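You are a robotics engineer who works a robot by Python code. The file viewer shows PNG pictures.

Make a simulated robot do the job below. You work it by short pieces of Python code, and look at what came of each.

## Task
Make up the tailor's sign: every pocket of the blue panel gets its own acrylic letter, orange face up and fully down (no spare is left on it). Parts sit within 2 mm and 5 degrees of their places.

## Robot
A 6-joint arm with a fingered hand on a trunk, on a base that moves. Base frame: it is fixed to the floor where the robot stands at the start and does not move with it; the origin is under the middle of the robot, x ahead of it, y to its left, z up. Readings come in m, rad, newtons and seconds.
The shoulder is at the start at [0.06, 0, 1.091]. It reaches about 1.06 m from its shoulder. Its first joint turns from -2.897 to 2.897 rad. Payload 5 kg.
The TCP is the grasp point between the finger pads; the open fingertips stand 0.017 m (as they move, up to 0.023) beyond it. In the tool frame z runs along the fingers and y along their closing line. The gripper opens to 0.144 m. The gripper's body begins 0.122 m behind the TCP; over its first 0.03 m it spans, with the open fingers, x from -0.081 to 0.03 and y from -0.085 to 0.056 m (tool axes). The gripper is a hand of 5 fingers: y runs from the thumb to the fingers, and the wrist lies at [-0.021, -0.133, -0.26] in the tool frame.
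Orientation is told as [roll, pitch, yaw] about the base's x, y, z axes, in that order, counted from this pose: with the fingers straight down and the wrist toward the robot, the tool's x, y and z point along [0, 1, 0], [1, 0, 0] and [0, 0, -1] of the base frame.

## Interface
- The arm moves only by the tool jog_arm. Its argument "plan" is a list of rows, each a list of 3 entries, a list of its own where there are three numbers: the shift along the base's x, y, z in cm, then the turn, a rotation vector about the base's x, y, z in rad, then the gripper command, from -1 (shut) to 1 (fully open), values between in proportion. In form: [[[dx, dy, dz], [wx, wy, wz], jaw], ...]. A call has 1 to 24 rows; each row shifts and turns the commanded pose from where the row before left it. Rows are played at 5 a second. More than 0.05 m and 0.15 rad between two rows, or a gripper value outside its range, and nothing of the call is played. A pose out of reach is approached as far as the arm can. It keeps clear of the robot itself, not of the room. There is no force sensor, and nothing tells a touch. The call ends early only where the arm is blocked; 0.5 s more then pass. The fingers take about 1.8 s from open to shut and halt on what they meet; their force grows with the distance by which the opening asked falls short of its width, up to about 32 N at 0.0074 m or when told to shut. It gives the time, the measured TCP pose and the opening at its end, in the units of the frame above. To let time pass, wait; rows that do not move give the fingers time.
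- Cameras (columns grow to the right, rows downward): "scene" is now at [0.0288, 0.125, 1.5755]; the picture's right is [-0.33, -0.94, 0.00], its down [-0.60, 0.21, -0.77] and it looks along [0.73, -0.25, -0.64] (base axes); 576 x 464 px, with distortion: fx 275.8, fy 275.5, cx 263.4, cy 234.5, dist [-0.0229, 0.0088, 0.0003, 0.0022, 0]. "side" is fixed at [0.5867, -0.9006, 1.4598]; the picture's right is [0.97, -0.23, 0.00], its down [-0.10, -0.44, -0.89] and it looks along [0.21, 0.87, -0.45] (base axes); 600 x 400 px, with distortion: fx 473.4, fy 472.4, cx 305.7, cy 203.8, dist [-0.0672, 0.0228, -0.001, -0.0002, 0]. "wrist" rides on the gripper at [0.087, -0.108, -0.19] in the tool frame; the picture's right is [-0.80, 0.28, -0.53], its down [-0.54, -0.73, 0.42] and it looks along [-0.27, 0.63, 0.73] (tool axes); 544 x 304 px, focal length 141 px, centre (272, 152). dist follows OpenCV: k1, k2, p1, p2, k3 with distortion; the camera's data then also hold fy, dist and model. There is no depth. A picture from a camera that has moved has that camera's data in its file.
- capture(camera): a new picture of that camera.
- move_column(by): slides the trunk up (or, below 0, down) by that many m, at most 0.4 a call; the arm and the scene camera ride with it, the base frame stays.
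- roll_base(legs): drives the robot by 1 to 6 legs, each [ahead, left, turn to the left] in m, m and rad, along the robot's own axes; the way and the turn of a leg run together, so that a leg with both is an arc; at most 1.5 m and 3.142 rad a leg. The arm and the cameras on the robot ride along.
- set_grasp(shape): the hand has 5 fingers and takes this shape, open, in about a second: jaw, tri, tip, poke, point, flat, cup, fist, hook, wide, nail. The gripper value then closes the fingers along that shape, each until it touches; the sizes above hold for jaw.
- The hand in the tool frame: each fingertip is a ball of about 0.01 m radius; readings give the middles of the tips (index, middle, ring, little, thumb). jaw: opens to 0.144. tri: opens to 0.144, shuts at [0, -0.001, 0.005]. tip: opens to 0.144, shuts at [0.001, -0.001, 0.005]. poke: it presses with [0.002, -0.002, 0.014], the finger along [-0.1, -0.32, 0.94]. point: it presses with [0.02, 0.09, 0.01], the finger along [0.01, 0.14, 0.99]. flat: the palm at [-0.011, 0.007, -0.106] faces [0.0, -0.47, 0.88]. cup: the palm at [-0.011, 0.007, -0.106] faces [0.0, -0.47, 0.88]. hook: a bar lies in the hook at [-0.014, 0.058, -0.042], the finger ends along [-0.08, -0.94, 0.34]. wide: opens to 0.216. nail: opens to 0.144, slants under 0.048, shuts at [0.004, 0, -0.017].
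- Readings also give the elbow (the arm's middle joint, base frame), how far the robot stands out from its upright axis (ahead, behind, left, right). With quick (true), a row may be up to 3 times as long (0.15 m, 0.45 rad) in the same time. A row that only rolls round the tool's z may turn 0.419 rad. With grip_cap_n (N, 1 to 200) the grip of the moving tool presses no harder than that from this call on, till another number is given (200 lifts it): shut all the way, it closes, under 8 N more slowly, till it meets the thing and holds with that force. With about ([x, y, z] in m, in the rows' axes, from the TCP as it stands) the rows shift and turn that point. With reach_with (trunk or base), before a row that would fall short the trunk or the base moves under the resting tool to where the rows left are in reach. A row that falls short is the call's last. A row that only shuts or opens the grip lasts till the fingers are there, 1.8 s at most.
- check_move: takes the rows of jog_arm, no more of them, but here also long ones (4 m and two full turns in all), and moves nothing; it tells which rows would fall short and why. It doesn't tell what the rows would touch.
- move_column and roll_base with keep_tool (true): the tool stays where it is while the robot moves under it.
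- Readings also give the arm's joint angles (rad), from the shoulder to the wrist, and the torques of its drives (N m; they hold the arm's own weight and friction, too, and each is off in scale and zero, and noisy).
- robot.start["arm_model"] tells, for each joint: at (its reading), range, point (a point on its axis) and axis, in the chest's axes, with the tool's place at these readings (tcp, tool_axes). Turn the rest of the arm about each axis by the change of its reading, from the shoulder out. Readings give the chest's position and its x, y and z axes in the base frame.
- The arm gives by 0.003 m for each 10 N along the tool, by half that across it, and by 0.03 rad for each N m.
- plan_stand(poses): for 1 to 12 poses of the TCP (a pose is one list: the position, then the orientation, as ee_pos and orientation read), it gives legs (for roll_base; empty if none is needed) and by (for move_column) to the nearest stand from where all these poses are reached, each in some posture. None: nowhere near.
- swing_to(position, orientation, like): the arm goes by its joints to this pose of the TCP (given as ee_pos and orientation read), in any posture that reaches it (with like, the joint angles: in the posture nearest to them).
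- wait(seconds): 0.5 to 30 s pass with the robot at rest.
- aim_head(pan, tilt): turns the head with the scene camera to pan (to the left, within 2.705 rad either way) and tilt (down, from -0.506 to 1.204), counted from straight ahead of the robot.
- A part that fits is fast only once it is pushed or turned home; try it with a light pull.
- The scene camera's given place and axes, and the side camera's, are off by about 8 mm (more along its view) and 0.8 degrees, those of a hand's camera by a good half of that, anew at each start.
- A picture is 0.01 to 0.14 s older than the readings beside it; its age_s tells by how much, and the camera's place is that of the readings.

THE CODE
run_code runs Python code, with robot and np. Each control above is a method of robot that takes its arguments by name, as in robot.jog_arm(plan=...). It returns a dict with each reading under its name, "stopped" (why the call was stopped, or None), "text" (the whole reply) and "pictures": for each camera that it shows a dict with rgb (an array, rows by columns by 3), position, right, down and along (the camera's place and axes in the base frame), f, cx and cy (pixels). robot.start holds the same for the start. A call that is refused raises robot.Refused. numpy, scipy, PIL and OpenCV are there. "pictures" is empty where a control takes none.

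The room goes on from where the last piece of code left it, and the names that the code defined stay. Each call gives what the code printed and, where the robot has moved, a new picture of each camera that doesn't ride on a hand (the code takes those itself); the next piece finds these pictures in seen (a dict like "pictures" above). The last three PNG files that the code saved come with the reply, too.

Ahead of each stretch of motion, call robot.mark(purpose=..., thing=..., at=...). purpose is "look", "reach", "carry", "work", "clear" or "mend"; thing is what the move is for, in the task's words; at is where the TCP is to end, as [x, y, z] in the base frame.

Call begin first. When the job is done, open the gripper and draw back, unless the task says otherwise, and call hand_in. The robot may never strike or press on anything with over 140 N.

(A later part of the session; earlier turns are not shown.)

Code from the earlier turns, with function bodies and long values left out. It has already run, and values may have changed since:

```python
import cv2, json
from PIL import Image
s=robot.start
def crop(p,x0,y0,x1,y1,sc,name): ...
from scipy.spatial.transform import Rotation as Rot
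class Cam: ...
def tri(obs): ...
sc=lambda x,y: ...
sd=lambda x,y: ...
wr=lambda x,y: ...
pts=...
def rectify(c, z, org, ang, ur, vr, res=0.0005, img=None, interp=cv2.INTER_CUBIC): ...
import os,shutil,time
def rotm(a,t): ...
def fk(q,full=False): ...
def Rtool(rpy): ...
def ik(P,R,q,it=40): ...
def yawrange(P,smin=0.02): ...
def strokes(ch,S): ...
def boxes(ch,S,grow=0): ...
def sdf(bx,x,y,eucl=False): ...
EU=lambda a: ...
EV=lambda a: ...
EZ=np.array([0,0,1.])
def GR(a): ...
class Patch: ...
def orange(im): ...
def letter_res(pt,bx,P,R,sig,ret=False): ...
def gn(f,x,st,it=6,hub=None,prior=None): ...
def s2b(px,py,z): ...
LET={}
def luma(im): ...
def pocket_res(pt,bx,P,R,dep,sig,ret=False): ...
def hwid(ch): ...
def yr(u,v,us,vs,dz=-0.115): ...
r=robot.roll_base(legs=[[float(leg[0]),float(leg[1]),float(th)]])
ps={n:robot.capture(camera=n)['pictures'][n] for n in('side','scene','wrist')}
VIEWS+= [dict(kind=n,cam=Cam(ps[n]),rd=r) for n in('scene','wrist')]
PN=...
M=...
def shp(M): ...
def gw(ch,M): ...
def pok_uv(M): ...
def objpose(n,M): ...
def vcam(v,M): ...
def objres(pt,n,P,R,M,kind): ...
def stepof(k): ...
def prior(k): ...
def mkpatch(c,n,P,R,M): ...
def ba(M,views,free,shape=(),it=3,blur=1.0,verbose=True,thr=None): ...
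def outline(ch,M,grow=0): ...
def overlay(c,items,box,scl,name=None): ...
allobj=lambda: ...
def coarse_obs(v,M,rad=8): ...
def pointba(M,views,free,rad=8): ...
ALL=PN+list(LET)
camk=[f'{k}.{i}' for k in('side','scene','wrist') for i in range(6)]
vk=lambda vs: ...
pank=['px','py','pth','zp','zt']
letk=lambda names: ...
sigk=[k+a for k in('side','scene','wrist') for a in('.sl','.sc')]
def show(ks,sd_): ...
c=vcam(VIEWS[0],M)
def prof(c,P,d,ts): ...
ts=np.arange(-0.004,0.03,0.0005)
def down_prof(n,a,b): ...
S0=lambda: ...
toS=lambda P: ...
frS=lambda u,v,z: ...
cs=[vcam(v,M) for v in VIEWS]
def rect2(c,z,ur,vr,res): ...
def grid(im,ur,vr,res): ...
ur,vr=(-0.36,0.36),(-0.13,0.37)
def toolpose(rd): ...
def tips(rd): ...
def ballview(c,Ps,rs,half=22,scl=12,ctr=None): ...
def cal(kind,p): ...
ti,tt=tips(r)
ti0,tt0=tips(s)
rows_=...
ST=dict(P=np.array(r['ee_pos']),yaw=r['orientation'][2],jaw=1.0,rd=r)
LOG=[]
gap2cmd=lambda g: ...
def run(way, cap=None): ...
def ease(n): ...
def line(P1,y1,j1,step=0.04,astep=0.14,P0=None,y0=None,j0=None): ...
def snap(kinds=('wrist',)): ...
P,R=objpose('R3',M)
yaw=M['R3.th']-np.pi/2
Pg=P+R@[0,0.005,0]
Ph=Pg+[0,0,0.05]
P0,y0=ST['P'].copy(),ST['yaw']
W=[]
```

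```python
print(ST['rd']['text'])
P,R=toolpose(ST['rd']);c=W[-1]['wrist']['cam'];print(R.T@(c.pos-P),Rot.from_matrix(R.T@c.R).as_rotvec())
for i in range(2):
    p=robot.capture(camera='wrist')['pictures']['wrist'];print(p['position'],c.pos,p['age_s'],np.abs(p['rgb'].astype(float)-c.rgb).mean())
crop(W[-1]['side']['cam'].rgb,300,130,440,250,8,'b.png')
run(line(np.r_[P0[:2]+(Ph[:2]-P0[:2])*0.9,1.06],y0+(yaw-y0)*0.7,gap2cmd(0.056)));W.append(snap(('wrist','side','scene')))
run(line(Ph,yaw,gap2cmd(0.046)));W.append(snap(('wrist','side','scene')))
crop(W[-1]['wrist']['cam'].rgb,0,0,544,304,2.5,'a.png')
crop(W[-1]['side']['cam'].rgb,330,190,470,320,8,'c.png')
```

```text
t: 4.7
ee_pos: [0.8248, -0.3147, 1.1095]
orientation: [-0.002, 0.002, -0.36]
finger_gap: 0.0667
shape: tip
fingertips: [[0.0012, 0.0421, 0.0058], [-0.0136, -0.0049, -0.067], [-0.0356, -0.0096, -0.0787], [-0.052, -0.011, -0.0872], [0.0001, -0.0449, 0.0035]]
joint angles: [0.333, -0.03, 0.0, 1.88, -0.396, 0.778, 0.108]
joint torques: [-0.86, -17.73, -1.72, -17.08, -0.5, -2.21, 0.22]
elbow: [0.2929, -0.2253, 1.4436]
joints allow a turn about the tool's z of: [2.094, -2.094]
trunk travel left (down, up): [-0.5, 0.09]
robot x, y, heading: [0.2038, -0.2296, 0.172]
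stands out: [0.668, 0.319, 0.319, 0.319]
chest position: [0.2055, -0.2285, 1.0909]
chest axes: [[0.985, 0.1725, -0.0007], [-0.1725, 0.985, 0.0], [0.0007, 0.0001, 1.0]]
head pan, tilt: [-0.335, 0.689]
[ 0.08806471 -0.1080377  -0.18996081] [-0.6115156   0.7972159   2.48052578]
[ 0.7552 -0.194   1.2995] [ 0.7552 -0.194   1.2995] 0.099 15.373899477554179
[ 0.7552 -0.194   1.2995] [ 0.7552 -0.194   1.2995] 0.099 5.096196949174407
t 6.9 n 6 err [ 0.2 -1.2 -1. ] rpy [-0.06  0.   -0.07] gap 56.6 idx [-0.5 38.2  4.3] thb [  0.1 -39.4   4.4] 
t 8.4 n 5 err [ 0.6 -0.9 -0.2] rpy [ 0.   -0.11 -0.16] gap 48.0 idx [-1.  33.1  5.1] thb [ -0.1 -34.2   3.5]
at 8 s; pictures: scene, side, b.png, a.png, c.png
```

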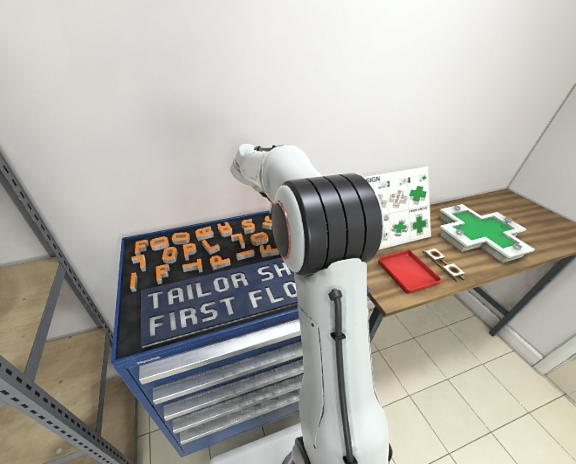

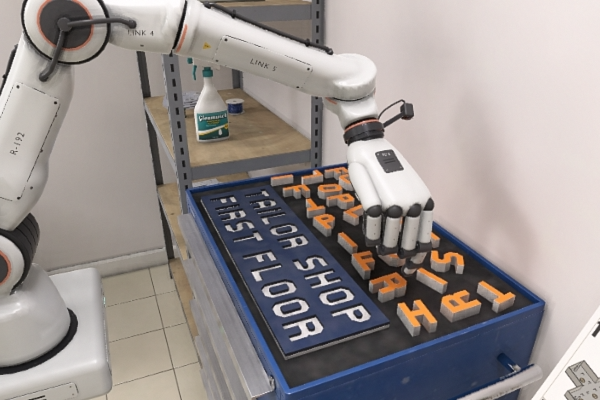

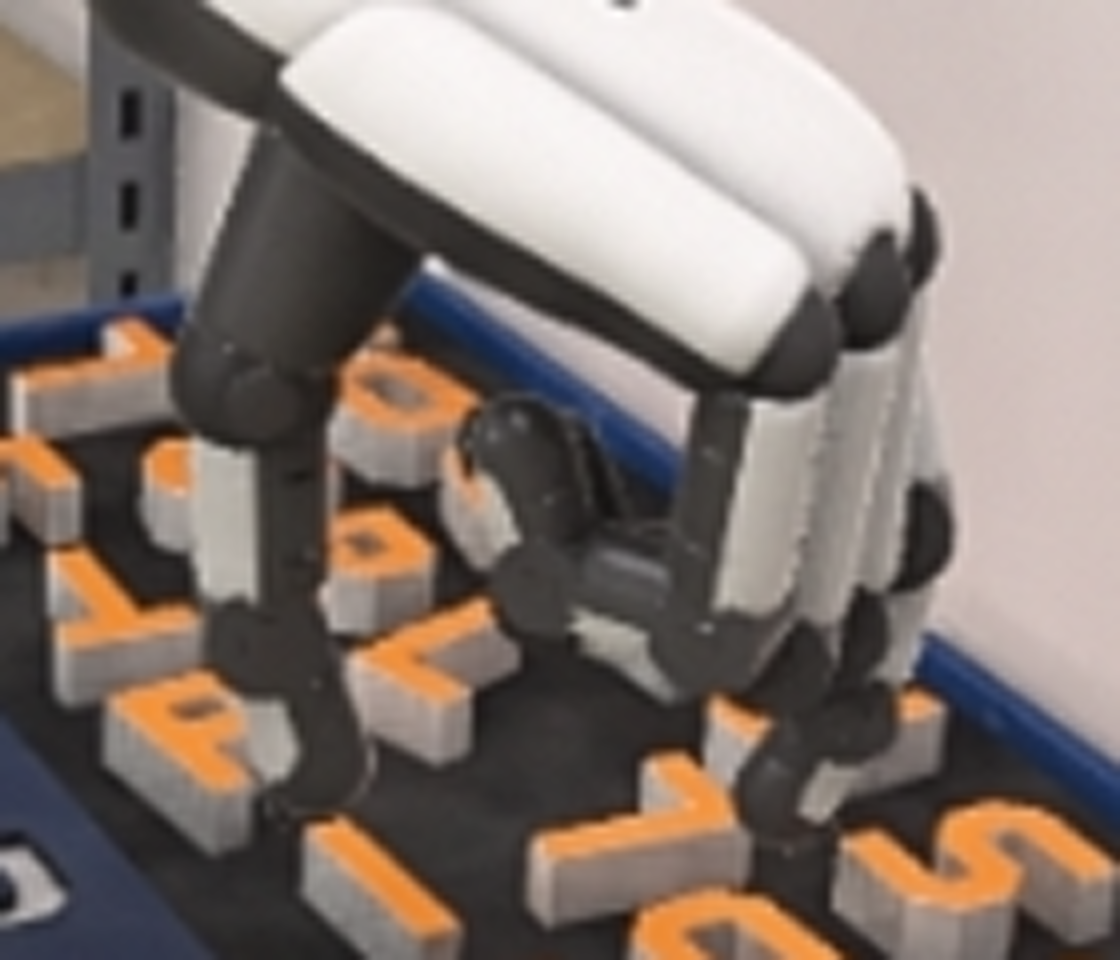

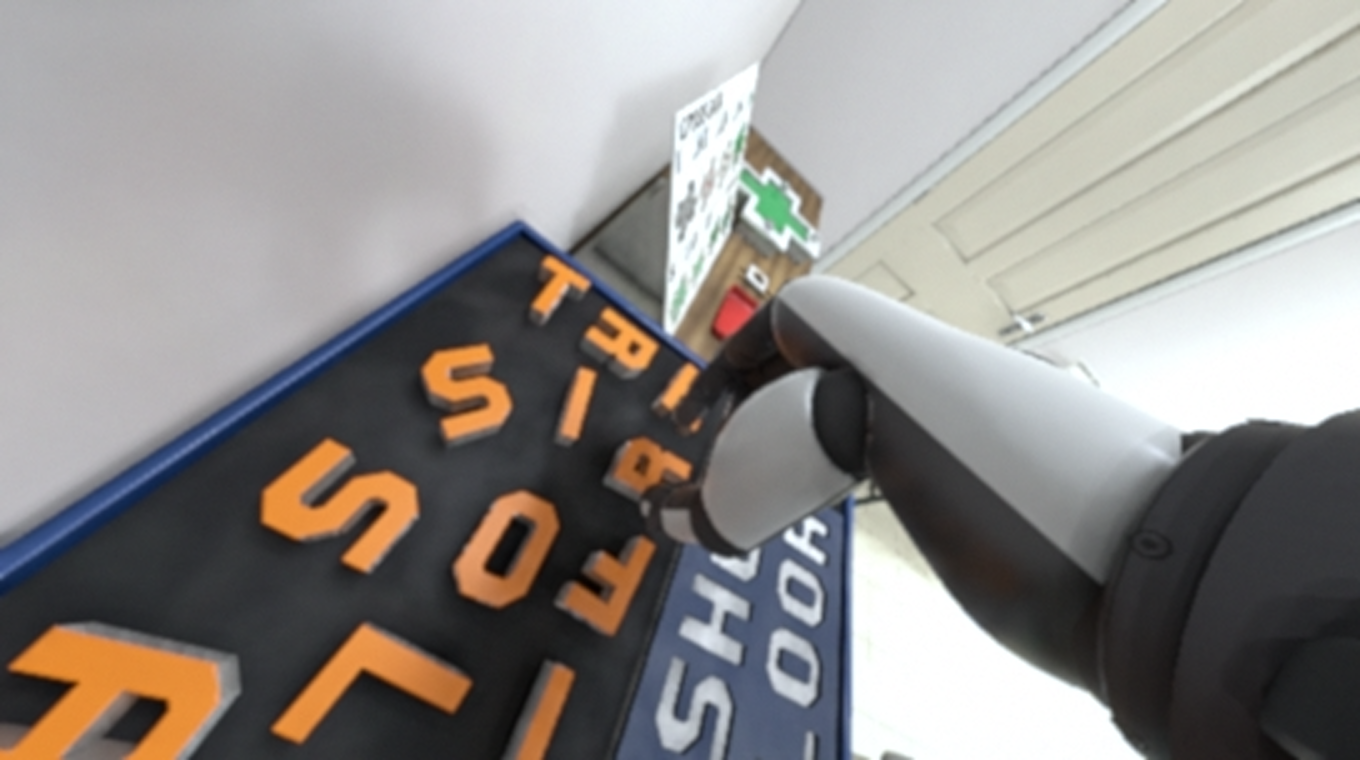

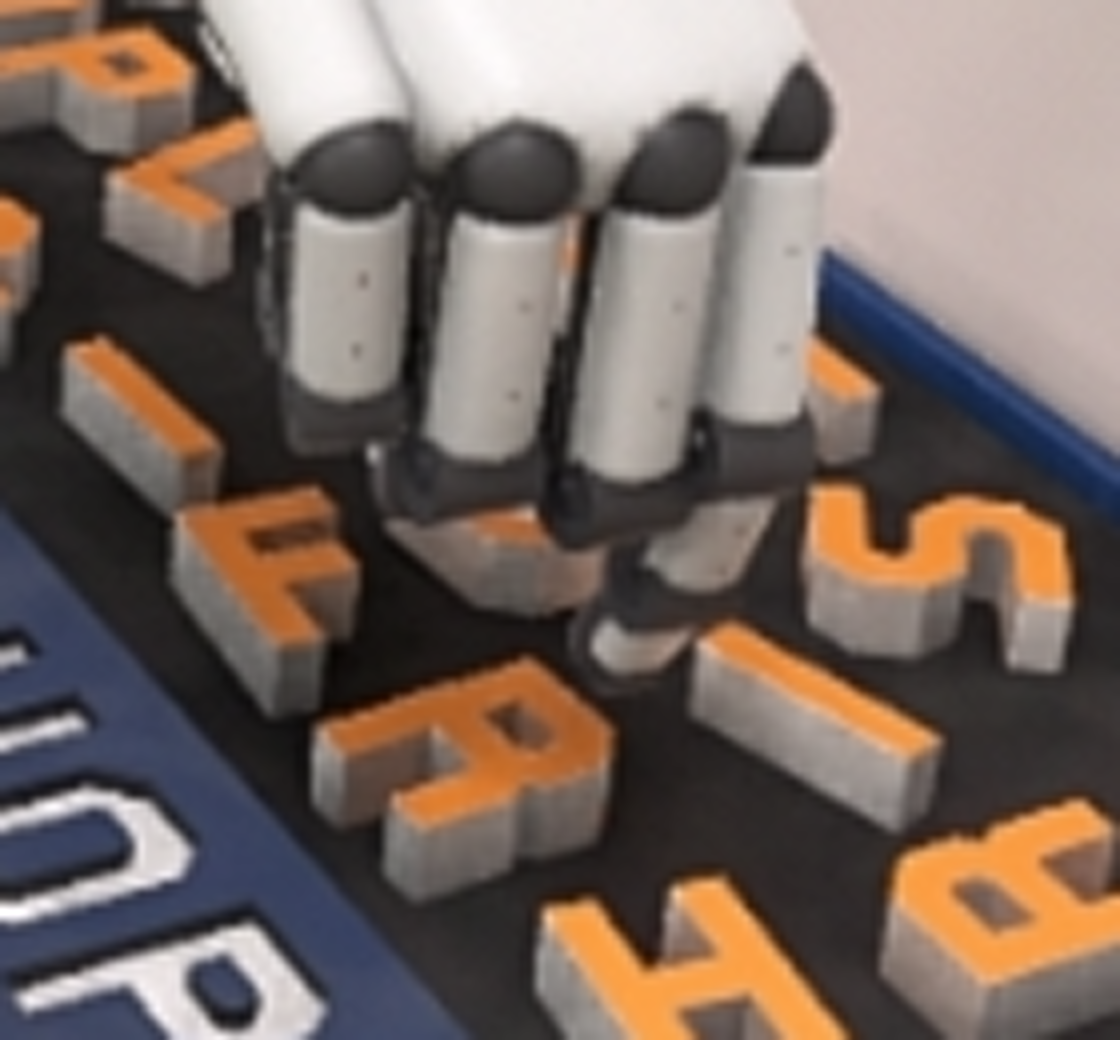

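```python
BODY=np.array([(773,295),(800,275),(835,280),(950,333),(1030,343),(1100,378),(1185,428),(1360,403),(1360,760),(1140,760),(1098,692),(988,642),(908,552),(860,484),(745,562),(715,552),(696,490),(710,438),(728,400),(735,345)])
def handmask(v,grow=2):
    c=vcam(v,M);m=np.zeros((304*4,544*4),np.uint8);f4=lambda uv:np.round((np.asarray(uv)+.5)*4-.5).astype(np.int32)
    cv2.fillPoly(m,[f4((BODY+.5)/2.5-.5)],1)
    for P,end,rr,re in zip(wtips(v),[(760,340),(712,512)],[0.0085,0.0105],[11,14]):
        uv=c.proj(P);r0=rr*c.fx/((P-c.pos)@c.R)[2];e=wr(*end)
        for a in np.linspace(0,1,30): cv2.circle(m,tuple(int(x) for x in f4(uv*(1-a)+e*a)),int(4*(r0*(1-a)+re*a)),1,-1)
    if grow: m=cv2.dilate(m,cv2.getStructuringElement(cv2.MORPH_ELLIPSE,(int(8*grow)+1,)*2))
    return m[2::4,2::4]>0
CT_P=np.array([0.0880,-0.1077,-0.1902]);CT_R=Rot.from_rotvec([-0.6111,0.8008,2.4817]).as_matrix()   # nominal camera in the tool frame
def vtool(v):
    # tool pose as the picture tells it
    c=vcam(v,M);d=[M[f'wrist.{i}'] for i in range(6)]
    Rc=CT_R@Rot.from_rotvec(d[3:]).as_matrix();Pc=CT_P+CT_R@np.array(d[:3]);R=c.R@Rc.T
    return c.pos-R@Pc,R
def wtips(v):
    P,R=vtool(v);f=np.array(v['rd']['fingertips']);return P+R@f[0],P+R@f[4]
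WV=[w['wrist'] for w in W]
for v in WV: v['objs']=list(ALL);v['mask']=handmask(v)
BV=VIEWS[:5]+WV
t0=time.time()
pointba(M,BV,camk+vk(BV)+pank+['g','sp','rp']+[n+a for n in LET for a in('.x','.y')],4) if False else None
sd_,stat=ba(M,WV,vk(WV),it=2,blur=2)
sd_,stat=ba(M,BV,camk+vk(BV)+pank+['g','sp','rp']+letk(LET),shape=['grow','dep','H','W','t','wL','wF2','c','yA']+sigk,it=3)
print(time.time()-t0)
show(camk,sd_);show(pank+['g','sp','rp','grow','dep','H','W','t','wL','wF2','c','yA']+sigk,sd_)
for v in BV[1:]: print(v['id'],v['kind'],np.round([M[f"v{v['id']}.{j}"]*1000 for j in range(6)],1))
for v in WV:
    P,R=toolpose(v['rd']);c=v['cam'];print(R.T@(c.pos-P),Rot.from_matrix(R.T@c.R).as_rotvec(),[(n,round(float(x),1)) for n,x in stat[v['id']]])
def wview(v,name,box=(0,0,544,304),scl=2.5,items=None):
    c=vcam(v,M);im=overlay(c,allobj() if items is None else items,box,scl)
    m=cv2.resize(handmask(v,0)[box[1]:box[3],box[0]:box[2]].astype(np.uint8),im.shape[1::-1],interpolation=cv2.INTER_NEAREST)
    cv2.drawContours(im,cv2.findContours(m,cv2.RETR_LIST,cv2.CHAIN_APPROX_NONE)[0],-1,(0,255,255),1)
    if name: Image.fromarray(im).save(name)
    return im
wview(WV[0],'a.png',(0,50,340,304),4);wview(WV[2],'b.png',(0,50,380,304),4);
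```

```text
step 11.6 {5: (19, 22.6), 8: (12, 28.6), 11: (10, 38.8)}
step 8.5 {5: (19, 9.9), 8: (12, 17.5), 11: (10, 28.0)}
step 30.9 {0: (41, 7.3), 1: (44, 8.3), 2: (34, 7.3), 3: (44, 6.1), 4: (41, 7.5), 5: (19, 8.7), 8: (12, 10.5), 11: (10, 15.7)}
step 3.5 {0: (41, 7.3), 1: (44, 8.2), 2: (34, 7.5), 3: (44, 6.1), 4: (41, 7.6), 5: (19, 7.4), 8: (12, 8.8), 11: (9, 9.5)}
step 1.1 {0: (41, 7.4), 1: (44, 8.2), 2: (34, 7.6), 3: (44, 6.1), 4: (41, 7.6), 5: (19, 6.9), 8: (12, 8.3), 11: (9, 8.9)}
23.36121392250061
side.0 -3.98±1.39; side.1 1.37±3.25; side.2 2.66±1.75; side.3 0.09±0.26; side.4 4.10±2.06; side.5 -2.54±1.07; scene.0 2.35±1.87; scene.1 1.42±2.90; scene.2 -4.84±2.45; scene.3 3.23±1.49; scene.4 -2.53±2.23; scene.5 -11.62±2.02; wrist.0 0.97±2.02; wrist.1 3.45±1.74; wrist.2 -0.79±2.69; wrist.3 -2.48±1.53; wrist.4 -4.25±1.36; wrist.5 -1.68±1.91
px 709.33±0.92; py -126.53±0.67; pth 175.04±2.28; zp 970.71±3.62; zt 977.70±3.62; g 13.04±0.04; sp 27.73±0.08; rp 80.03±0.06; grow 0.53±0.03; dep 5.76±0.06; H 56.78±0.04; W 40.03±0.04; t 12.09±0.03; wL 36.90±0.05; wF2 31.39±0.16; c 6.03±0.04; yA -4.26±0.07; side.sl 522.89±19.38; side.sc 634.68±19.86; scene.sl 496.48±16.07; scene.sc 593.57±17.90; wrist.sl 894.03±24.67; wrist.sc 759.75±17.14
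1 scene [ 0.8 -0.4  0.1 -0.6 -0.5  0.1]
2 wrist [ 0.5 -1.3 -0.3 -3.5  1.1 -0.7]
3 scene [-0.8  0.4 -0.2  0.6  0.4 -0.5]
4 wrist [-0.3  0.   0.1 -2.1 -0.1 -1.8]
5 wrist [ 0.5  1.8  0.   1.2 -1.6  1.6]
8 wrist [-0.5 -0.6  0.9  1.6  0.   1.6]
11 wrist [-0.2  0.2 -0.7  2.7  0.2 -0.8]
[ 0.08806471 -0.1080377  -0.18996081] [-0.6115156   0.7972159   2.48052578] [('R_1', 8.6), ('S_1', 8.7), ('H_1', 18.0), ('O_1b', 25.3), ('O_2b', 9.4), ('R_2b', 11.2), ('R1', 6.0), ('A', 4.9), ('S1', 7.4), ('S2', 6.3), ('T1', 8.1), ('L2', 3.4), ('L3', 4.4), ('O4', 6.2), ('I1', 4.3), ('P2', 5.7), ('I3', 5.7), ('F3', 6.9), ('R3', 8.9)]
[ 0.08628379 -0.11127535 -0.19108638] [-0.60914023  0.80282288  2.48167053] [('H_1', 9.5), ('O_2b', 6.7), ('A', 4.6), ('S1', 5.8), ('S2', 8.3), ('T1', 9.5), ('L3', 3.9), ('O4', 8.3), ('I1', 8.8), ('R2', 10.1), ('I3', 8.3), ('F3', 7.4)]
[ 0.08684912 -0.11005929 -0.1903205 ] [-0.61176713  0.80168229  2.48065773] [('H_1', 8.9), ('O_2a', 7.0), ('S1', 6.8), ('S2', 11.1), ('T1', 11.6), ('O4', 6.8), ('I1', 11.1), ('R2', 11.5), ('F3', 6.9)]
at 8 s; pictures: a.png, b.png
```

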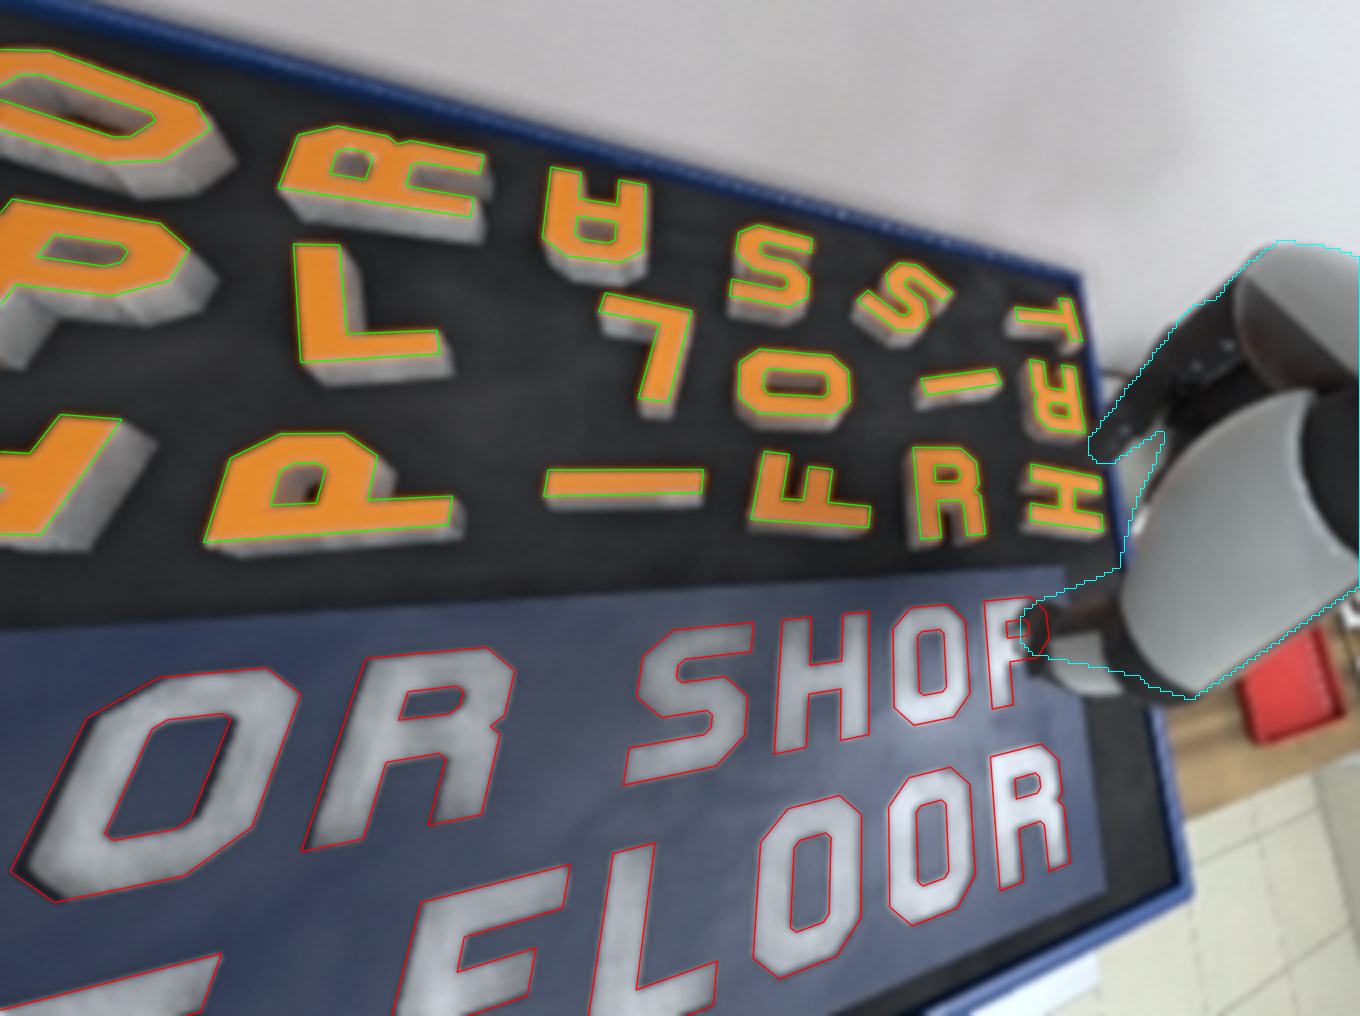

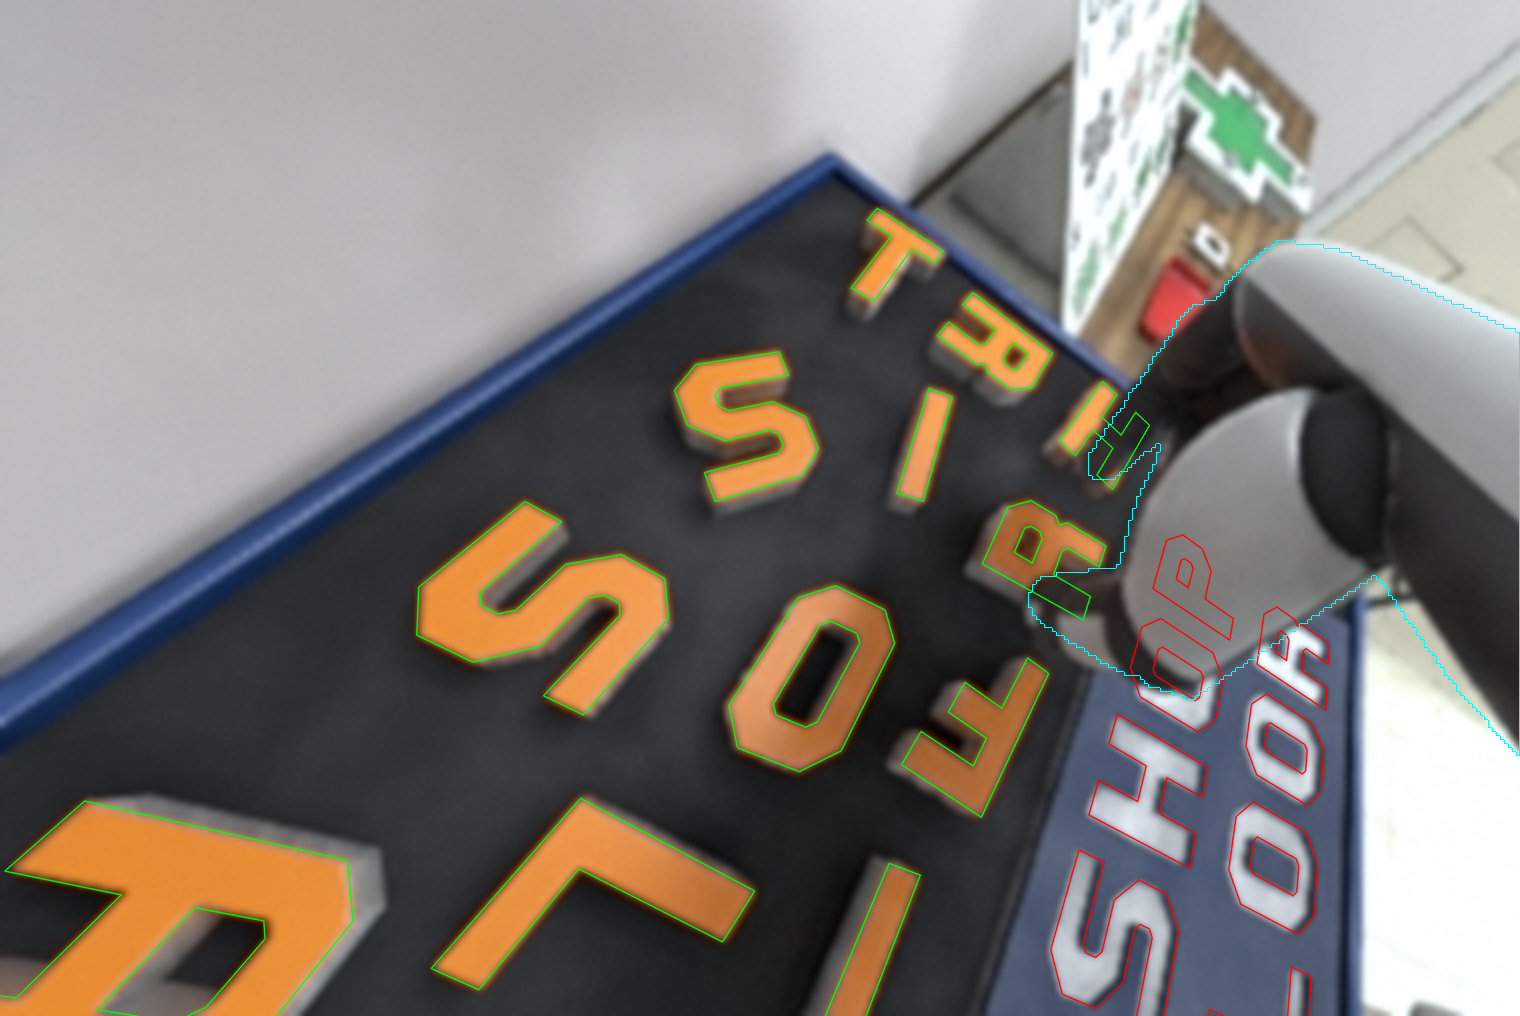

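```python
GAM=2.2
def feat(pt,which):
    key=(which,GAM)
    if getattr(pt,'fk',None)!=key:
        im=255*(pt.img/255)**GAM;pt.f=(orange(im) if which=='o' else luma(im))[pt.m].astype(float);pt.fk=key
        yy,xx=np.nonzero(pt.m);pt.gx=(xx-xx.mean())/(xx.std()+1);pt.gy=(yy-yy.mean())/(yy.std()+1)
    return pt.f
def vp(A,y,ret):
    A=np.stack(A,1).astype(float);k=np.linalg.solve(A.T@A+1e-5*np.eye(A.shape[1]),A.T@y)
    r=y-A@k;pt_amp=max(abs(k[0]+k[1]),20)
    return (r,k) if ret else r
def letter_res(pt,bx,P,R,sig,ret=False):
    y=feat(pt,'o');c=pt.cov(sdf(bx,*pt.loc(P,R)));a=pt.down(c,sig)[pt.m];b=pt.down(c,sig*2)[pt.m];gx,gy=pt.gx,pt.gy
    return vp([a,b,np.ones_like(a),b*gx,b*gy,b*gx*gx,b*gy*gy,b*gx*gy],y,ret)
def pocket_res(pt,bx,P,R,dep,sig,ret=False):
    y=feat(pt,'l');ds=[sdf(bx,*pt.loc(P,R,-dep*a)) for a in(0,0.5,1)];m=pt.m;gx,gy=pt.gx,pt.gy
    c0=pt.cov(ds[0]);c1=pt.cov(np.maximum(np.maximum(ds[0],ds[1]),ds[2]));a=pt.down(c1,sig)[m]
    return vp([a,pt.down(c1,sig*2.2)[m],pt.down(c0-c1,sig)[m],np.ones_like(a),a*gx,a*gy,a*gx*gx,a*gy*gy,a*gx*gy,gx,gy],y,ret)
for GAM in(1.0,1.6,2.2):
    for vs in([VIEWS[0]],[VIEWS[3]],[VIEWS[4]],WV):
        m=dict(M);k=vs[0]['kind']
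        sd_,stat=ba(m,vs,[],shape=['grow','dep','H','W','t','wL',k+'.sl',k+'.sc'],it=3,verbose=False)
        print(GAM,k,{a:round(m[a]*1000,2) for a in['grow','dep','H','W','t','wL',k+'.sl',k+'.sc']},'res',np.median([b for x in stat.values() for a,b in x if a in PN]).round(1),np.median([b for x in stat.values() for a,b in x if a not in PN]).round(1))
```

```text
1.0 side {'grow': np.float64(0.4), 'dep': np.float64(5.56), 'H': np.float64(56.79), 'W': np.float64(40.05), 't': np.float64(11.96), 'wL': np.float64(36.99), 'side.sl': np.float64(524.25), 'side.sc': np.float64(651.36)} res 7.6 3.9
1.0 scene {'grow': np.float64(0.37), 'dep': np.float64(5.68), 'H': np.float64(56.99), 'W': np.float64(40.04), 't': np.float64(12.1), 'wL': np.float64(36.91), 'scene.sl': np.float64(480.08), 'scene.sc': np.float64(595.53)} res 6.6 3.2
1.0 wrist {'grow': np.float64(1.05), 'dep': np.float64(4.88), 'H': np.float64(56.82), 'W': np.float64(40.01), 't': np.float64(11.99), 'wL': np.float64(36.97), 'wrist.sl': np.float64(879.08), 'wrist.sc': np.float64(815.99)} res 4.0 5.4
1.0 wrist {'grow': np.float64(0.53), 'dep': np.float64(5.44), 'H': np.float64(56.77), 'W': np.float64(40.0), 't': np.float64(12.16), 'wL': np.float64(36.85), 'wrist.sl': np.float64(849.65), 'wrist.sc': np.float64(858.01)} res 5.9 5.4
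1.6 side {'grow': np.float64(0.34), 'dep': np.float64(5.79), 'H': np.float64(56.7), 'W': np.float64(40.05), 't': np.float64(11.83), 'wL': np.float64(36.99), 'side.sl': np.float64(489.9), 'side.sc': np.float64(991.0)} res 8.0 8.2
1.6 scene {'grow': np.float64(0.2), 'dep': np.float64(5.86), 'H': np.float64(56.87), 'W': np.float64(40.03), 't': np.float64(12.03), 'wL': np.float64(36.93), 'scene.sl': np.float64(467.16), 'scene.sc': np.float64(820.21)} res 6.6 7.8
1.6 wrist {'grow': np.float64(0.77), 'dep': np.float64(5.12), 'H': np.float64(56.73), 'W': np.float64(40.03), 't': np.float64(11.93), 'wL': np.float64(36.97), 'wrist.sl': np.float64(862.56), 'wrist.sc': np.float64(838.48)} res 3.9 7.0
1.6 wrist {'grow': np.float64(0.47), 'dep': np.float64(5.51), 'H': np.float64(56.4), 'W': np.float64(39.83), 't': np.float64(11.84), 'wL': np.float64(37.07), 'wrist.sl': np.float64(859.4), 'wrist.sc': np.float64(892.41)} res 6.8 6.4
2.2 side {'grow': np.float64(0.25), 'dep': np.float64(5.93), 'H': np.float64(56.64), 'W': np.float64(40.05), 't': np.float64(11.77), 'wL': np.float64(36.99), 'side.sl': np.float64(454.35), 'side.sc': np.float64(902.22)} res 7.9 12.1
2.2 scene {'grow': np.float64(0.03), 'dep': np.float64(5.99), 'H': np.float64(56.82), 'W': np.float64(40.02), 't': np.float64(11.99), 'wL': np.float64(36.95), 'scene.sl': np.float64(441.84), 'scene.sc': np.float64(721.29)} res 6.3 11.4
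2.2 wrist {'grow': np.float64(0.49), 'dep': np.float64(5.41), 'H': np.float64(56.74), 'W': np.float64(40.05), 't': np.float64(11.9), 'wL': np.float64(36.97), 'wrist.sl': np.float64(830.3), 'wrist.sc': np.float64(808.53)} res 3.9 9.8
2.2 wrist {'grow': np.float64(0.4), 'dep': np.float64(5.65), 'H': np.float64(56.08), 'W': np.float64(39.74), 't': np.float64(11.57), 'wL': np.float64(37.23), 'wrist.sl': np.float64(856.68), 'wrist.sc': np.float64(779.74)} res 7.3 8.1
at 8 s; pictures: none, as the robot has not moved
```

```python
crop(WV[2]['cam'].rgb,0,225,130,304,10,'a.png')
crop(WV[0]['cam'].rgb,0,200,140,304,10,'b.png')
def letter_res2(pt,bx,P,R,sig,e,ret=False):
    y=feat(pt,'o');d0=sdf(bx,*pt.loc(P,R));d1=np.minimum(d0,sdf(bx,*pt.loc(P,R,-e)));c=pt.cov(d0)*0.3+pt.cov(d1)*0.7
    a=pt.down(c,sig)[pt.m];b=pt.down(c,sig*2)[pt.m];gx,gy=pt.gx,pt.gy
    return vp([a,b,np.ones_like(a),b*gx,b*gy,b*gx*gx,b*gy*gy,b*gx*gy],y,ret)
M['e']=0.001
def objres(pt,n,P,R,M,kind):
    if n in PN: return pocket_res(pt,boxes(n[0],shp(M),M['grow']),P,R,M['dep'],M[kind+'.sl'])
    return letter_res2(pt,boxes(n[0],shp(M)),P,R,M[kind+'.sc'],M['e'])
for GAM in(1.0,2.2):
    for vs in([VIEWS[0]],[VIEWS[3]],[VIEWS[4]],WV):
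        m=dict(M);k=vs[0]['kind'];v2=[{**v,'objs':[n for n in v['objs'] if n not in PN]} for v in vs]
        sd_,stat=ba(m,v2,['zt'],shape=['e','H','W','t','wL',k+'.sc'],it=4,verbose=False)
        print(GAM,k,{a:round(float(m[a])*1000,2) for a in['zt','e','H','W','t','wL',k+'.sc']},'res',np.median([b for x in stat.values() for a,b in x if a not in PN]).round(1))
```

```text
1.0 side {'zt': 977.78, 'e': 0.37, 'H': 56.2, 'W': 39.21, 't': 11.45, 'wL': 36.65, 'side.sc': 656.93} res 4.0
1.0 scene {'zt': 977.68, 'e': 0.28, 'H': 56.51, 'W': 39.48, 't': 11.59, 'wL': 36.55, 'scene.sc': 617.13} res 3.2
1.0 wrist {'zt': 977.3, 'e': -0.16, 'H': 57.32, 'W': 40.1, 't': 12.47, 'wL': 37.19, 'wrist.sc': 812.47} res 5.2
1.0 wrist {'zt': 977.52, 'e': -0.24, 'H': 56.91, 'W': 40.21, 't': 12.32, 'wL': 37.09, 'wrist.sc': 893.59} res 5.2
2.2 side {'zt': 978.03, 'e': 2.11, 'H': 54.78, 'W': 37.96, 't': 10.04, 'wL': 35.65, 'side.sc': 695.94} res 9.6
2.2 scene {'zt': 978.12, 'e': 3.51, 'H': 54.56, 'W': 37.62, 't': 9.86, 'wL': 34.42, 'scene.sc': 522.86} res 9.2
2.2 wrist {'zt': 976.36, 'e': 1.73, 'H': 55.51, 'W': 38.86, 't': 11.03, 'wL': 36.57, 'wrist.sc': 631.51} res 5.3
2.2 wrist {'zt': 976.84, 'e': 0.73, 'H': 55.98, 'W': 39.16, 't': 11.26, 'wL': 36.37, 'wrist.sc': 677.62} res 4.8
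at 8 s; pictures: a.png, b.png
```

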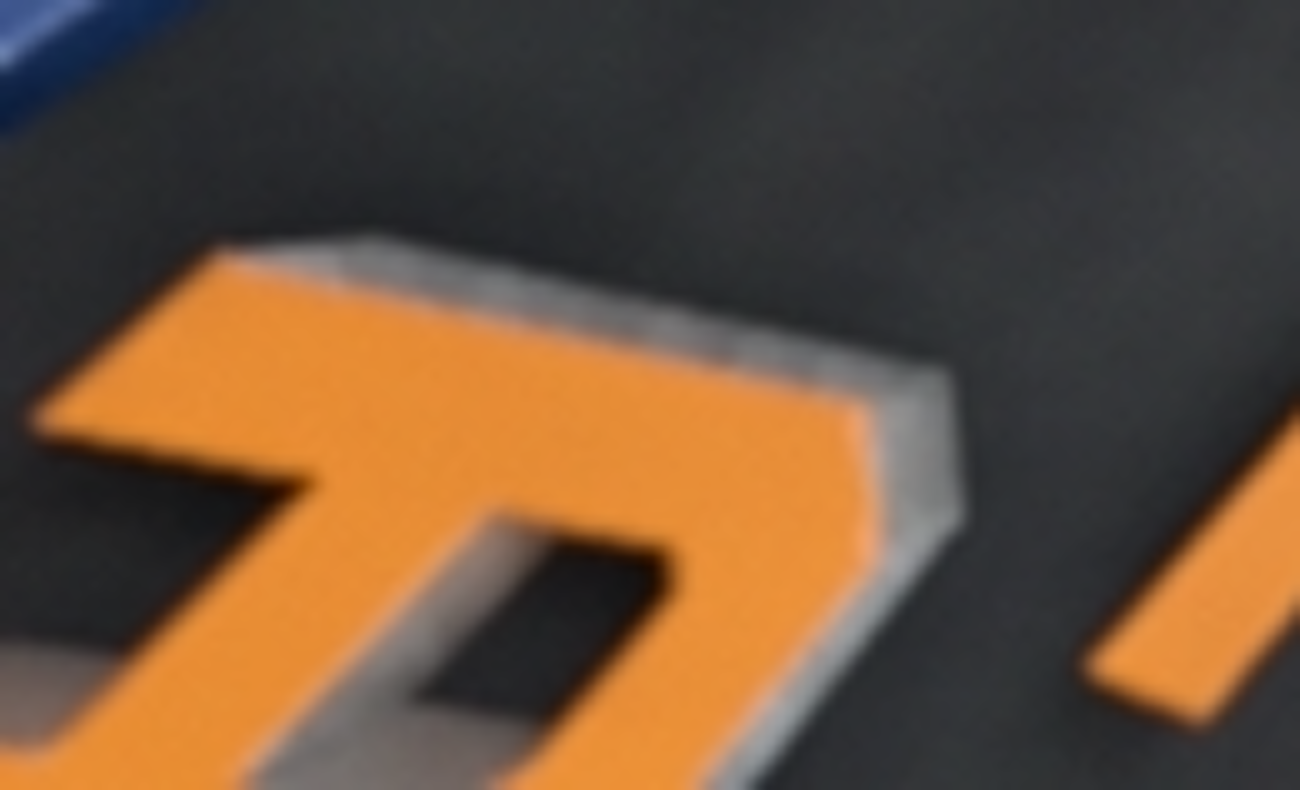

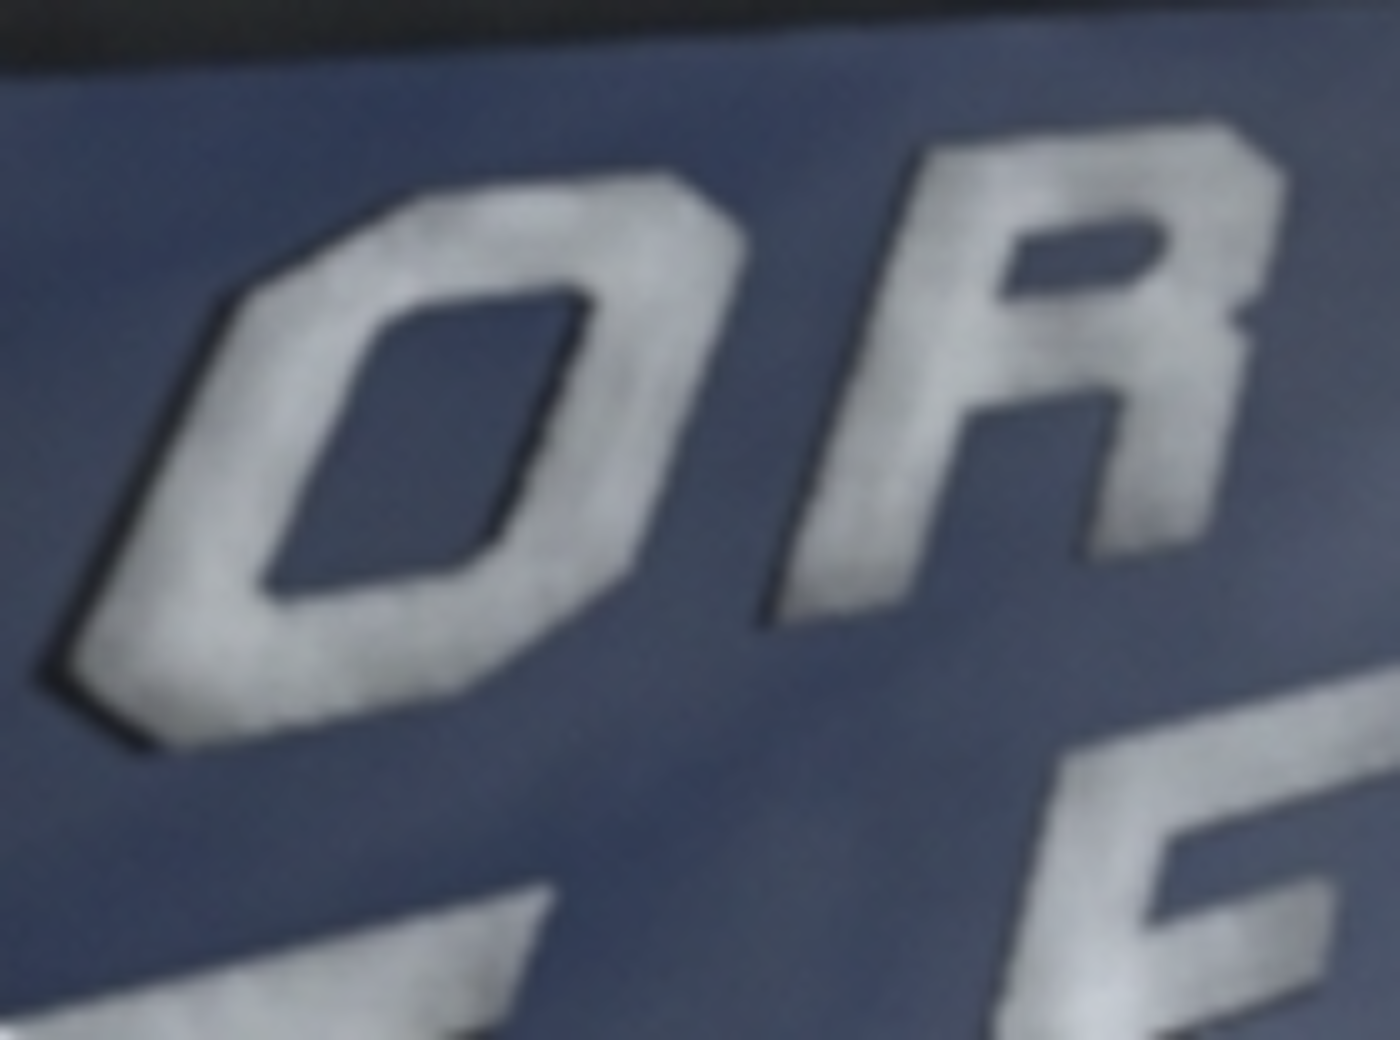

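```python
def width(v,n,p0,d,alongs,fn,gam):
    c=vcam(v,M);P,R=objpose(n,M);ts=np.arange(-0.011,0.011,1e-4);o=0;d=np.array([*d,0.]);a=np.array([-d[1],d[0],0])
    for t in alongs: o=o+prof(c,P+R@(np.r_[p0,0]+a*t),R@d,ts)/len(alongs)
    y=fn((255*(o/255)**gam).astype(np.float32));hi=np.median(y[np.abs(ts)<0.003]);e=[]
    for sg in(-1,1):
        yy=y[::sg][len(y)//2:];tt=ts[::sg][len(y)//2:];lo=np.median(yy[-15:]);i=np.where(yy<(hi+lo)/2)[0][0];e.append(np.interp((hi+lo)/2,[yy[i],yy[i-1]],[tt[i],tt[i-1]]))
    px=np.linalg.norm(c.proj(P+R@(np.r_[p0,0]+d*1e-3))-c.proj(P+R@np.r_[p0,0]))
    return np.round([e[0]*1000,e[1]*1000,(e[1]-e[0])*1000,px],2)
al=np.linspace(-0.003,0.003,9)
for gam in(1,2.2):
    print(gam,'A leg',width(WV[2],'A',(-0.014,-0.02),(1,0),al,orange,gam),'A bar',width(WV[2],'A',(0,-0.0045),(0,1),al,orange,gam),'L3 stem',width(WV[2],'L3',(-0.0125,0.01),(1,0),al*3,orange,gam),width(WV[2],'L3',(-0.0125,0.01),(1,0),al*3,luma,gam),'L2',width(WV[0],'L2',(-0.0125,0.01),(1,0),al*3,orange,gam),width(WV[0],'L2',(-0.0125,0.01),(1,0),al*3,luma,gam))
    print('   pockets',width(WV[0],'O_1a',(0,0.0224),(0,1),al,luma,gam),width(WV[0],'O_1a',(0,-0.0224),(0,1),al,luma,gam),width(WV[0],'R_1',(0.014,-0.018),(1,0),al,luma,gam),width(WV[0],'R_1',(0.014,0.01),(1,0),al/2,luma,gam),width(WV[0],'R_1',(0.0,0.0224),(0,1),al,luma,gam))
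```

```text
1 A leg [-5.63  5.97 11.6   2.14] A bar [-5.53  6.07 11.6   1.63] L3 stem [-5.77  6.27 12.04  1.29] [-6.85  5.84 12.69  1.29] L2 [-5.85  5.91 11.76  0.97] [-5.57  8.17 13.73  0.97]
   pockets [-6.97  5.84 12.81  0.92] [-6.26  6.24 12.5   1.13] [-4.83  6.45 11.28  1.  ] [-5.26  6.36 11.62  0.93] [-6.65  5.56 12.21  0.75]
2.2 A leg [-5.65  5.48 11.13  2.14] A bar [-4.96  6.17 11.13  1.63] L3 stem [-5.53  5.57 11.1   1.29] [-6.02  5.51 11.53  1.29] L2 [-5.16  6.04 11.19  0.97] [-5.14  7.15 12.29  0.97]
   pockets [-6.58  5.48 12.06  0.92] [-5.9   5.94 11.84  1.13] [-4.53  6.22 10.75  1.  ] [-4.96  6.03 10.99  0.93] [-6.26  5.21 11.47  0.75]
at 8 s; pictures: none, as the robot has not moved
```

```python
def sample(v,P):
    uv=vcam(v,M).proj(P);x,y=np.round(uv).astype(int);return v['cam'].rgb[y-1:y+2,x-1:x+2].reshape(-1,3).mean(0)
KG={'wrist':2.2,'side':1.0,'scene':1.0};WO={}
for v in(WV[0],VIEWS[0],VIEWS[3]):
    k=v['kind'];lin=lambda x:255*(x/255)**KG[k]
    blue=np.mean([lin(sample(v,frS(u,vv,M['zp']))) for u,vv in((0.037,0.04),(0.037,0.0),(0.1,0.0),(0.0,0.0),(0.0,0.077))],0)
    grey=np.mean([lin(sample(v,objpose(n,M)[0]+objpose(n,M)[1]@[0,0.0224,-0.006])) for n in('O_1a','R_1','S_1')],0)
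    org=lin(sample(v,objpose('P2',M)[0]+objpose('P2',M)[1]@[-0.014,0,0]))
    w=np.cross(grey,blue);w=w/(w@org)*150;WO[k]=w.astype(np.float32);print(k,blue.round(),grey.round(),org.round(),w.round(2))
for v in VIEWS: v['cam'].kind=v['kind']
def feat(pt,which):
    if getattr(pt,'fk',None)!=which:
        k=pt.cam.kind
        if which=='o': f=(255*(pt.img/255)**KG[k])@WO[k]
        else: f=luma(255*(pt.img/255)**2.2)
        pt.f=f[pt.m].astype(float);pt.fk=which
        yy,xx=np.nonzero(pt.m);pt.gx=(xx-xx.mean())/(xx.std()+1);pt.gy=(yy-yy.mean())/(yy.std()+1)
    return pt.f
for k in KG: M[k+'.bl']=0.0001
def objres(pt,n,P,R,M,kind):
    if n in PN: return pocket_res(pt,boxes(n[0],shp(M),M['grow']),P,R,M['dep'],M[kind+'.sl'])
    return letter_res(pt,boxes(n[0],shp(M),M[kind+'.bl']),P,R,M[kind+'.sc'])
M.update(H=0.056,W=0.0392,t=0.0112,wL=0.0362,wF2=0.0306,g=0.0139,grow=0.0007,dep=0.006)
for k in KG:
    vs=[v for v in BV if v['kind']==k];v2=[{**v,'objs':[n for n in v['objs'] if n not in PN]} for v in vs]
    for i in range(3):
        rs=[]
        pp=[(mkpatch(vcam(v,M),n,*objpose(n,M),M),n) for v in v2 for n in v['objs']];pp=[(p,n) for p,n in pp if p.ok and n not in('H','R3','T1','R2')][:40]
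        x,r_,_=gn(lambda x:np.concatenate([letter_res(p,boxes(n[0],shp(M),x[0]),*objpose(n,M),x[1]) for p,n in pp]),[M[k+'.bl'],M[k+'.sc']],[1e-4,0.03],hub=20)
        M[k+'.bl'],M[k+'.sc']=x
    print(k,x,r_.std())
sd_,stat=ba(M,BV,camk+vk(BV)+pank+['g','sp','rp']+letk(LET),shape=['grow','dep','wL','wF2','c','yA']+sigk,it=3)
show(camk,sd_);show(pank+['g','sp','rp','grow','dep','H','W','t','wL','wF2','c','yA']+sigk,sd_)
for v in BV[1:]:
    print(v['id'],v['kind'],np.round([M[f"v{v['id']}.{j}"]*1000 for j in range(6)],1))
    if 'cmd' in v:
        P,R=vtool(v);print('    vis-cmd',((P-v['cmd'][0])*1000).round(1),np.degrees(Rot.from_matrix(R@Rtool([0,0,v['cmd'][1]]).T).as_rotvec()).round(2),'read-cmd',((np.array(v['rd']['ee_pos'])-v['cmd'][0])*1000).round(1))
def cal(kind,p):
    c=Cam(p);c.kind=kind;return c.adj([M[f'{kind}.{i}'] for i in range(6)])
t2=wtips(VIEWS[2]);t4=wtips(VIEWS[4]);t5=wtips(WV[0])
rows_=[np.hstack([ballview(c,[P],[0.01],16,8) for c,P in zip([vcam(VIEWS[0],M),cal('side',ps['side']),vcam(VIEWS[3],M),vcam(VIEWS[4],M),vcam(W[0]['side'],M),vcam(WV[0],M)],[t2[i],t4[i],t4[i],t4[i],t5[i],t5[i]])]) for i in(1,0)]
Image.fromarray(np.vstack(rows_)).save('a.png')
```

```text
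wrist [15. 19. 32.] [74. 80. 86.] [196.  67.   7.] [ 1.27 -1.51  0.31]
side [62. 70. 96.] [202. 197. 198.] [239. 150.  69.] [ 2.71 -3.78  1.  ]
scene [58. 65. 84.] [107. 110. 118.] [227. 145.  68.] [ 2.72 -3.69  0.98]
wrist [3.03272414e-06 1.11431286e+00] 7.444076393687186
side [4.64916482e-04 1.27911981e+00] 5.045117605297342
scene [0.00069413 0.65704024] 4.439715486052881
step 28.6 {0: (41, 6.3), 1: (44, 5.2), 2: (34, 4.8), 3: (44, 5.1), 4: (41, 4.9), 5: (19, 7.5), 8: (12, 5.8), 11: (9, 6.3)}
step 5.2 {0: (41, 6.1), 1: (44, 5.1), 2: (34, 3.6), 3: (44, 4.9), 4: (41, 4.1), 5: (19, 4.3), 8: (12, 3.4), 11: (10, 4.6)}
step 2.4 {0: (41, 6.1), 1: (44, 5.1), 2: (34, 3.6), 3: (44, 5.0), 4: (41, 3.7), 5: (19, 4.2), 8: (12, 3.3), 11: (10, 4.2)}
side.0 -3.13±1.36; side.1 1.34±3.25; side.2 5.14±1.74; side.3 0.56±0.29; side.4 4.68±2.06; side.5 -0.09±1.07; scene.0 -2.82±1.86; scene.1 -2.06±2.90; scene.2 -3.88±2.44; scene.3 0.26±1.51; scene.4 1.83±2.23; scene.5 -11.16±2.02; wrist.0 -0.37±2.01; wrist.1 2.87±1.74; wrist.2 -1.46±2.69; wrist.3 -1.60±1.51; wrist.4 -1.32±1.34; wrist.5 -0.02±1.90
px 710.85±0.92; py -125.52±0.65; pth 172.38±2.28; zp 971.08±3.61; zt 977.66±3.62; g 13.90±0.02; sp 27.75±0.08; rp 79.96±0.05; grow 0.63±0.02; dep 6.09±0.06; H 56.00±0.00; W 39.20±0.00; t 11.20±0.00; wL 36.09±0.04; wF2 30.57±0.13; c 6.12±0.03; yA -4.40±0.06; side.sl 430.97±18.80; side.sc 1305.71±47.64; scene.sl 436.77±15.44; scene.sc 674.67±26.84; wrist.sl 831.94±15.45; wrist.sc 923.67±24.38
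1 scene [ 0.2 -0.1  0.2 -0.  -0.3  0.1]
2 wrist [-0.2  0.   0.3 -1.5  1.   1. ]
3 scene [-0.3  0.1 -0.2  0.   0.4 -0.4]
4 wrist [-0.2  0.1 -0.4 -1.3  1.4 -1.2]
5 wrist [ 0.6  0.3  0.  -1.  -1.5 -0.1]
    vis-cmd [ 0.7 -0.7 -0.9] [-0.03  0.38 -0.02] read-cmd [ 1.9 -0.5 -0.5]
8 wrist [-0.8 -0.8  0.8  1.7  1.   0.5]
    vis-cmd [-1.5  0.2 -0.6] [-0.11 -0.14 -0.03] read-cmd [ 0.2 -1.2 -1. ]
11 wrist [ 0.6  0.4 -0.8  1.9 -2.1 -0.1]
    vis-cmd [-1.   1.3  0.6] [-0.16 -0.12 -0.01] read-cmd [ 0.6 -0.9 -0.2]
at 8 s; pictures: a.png
```

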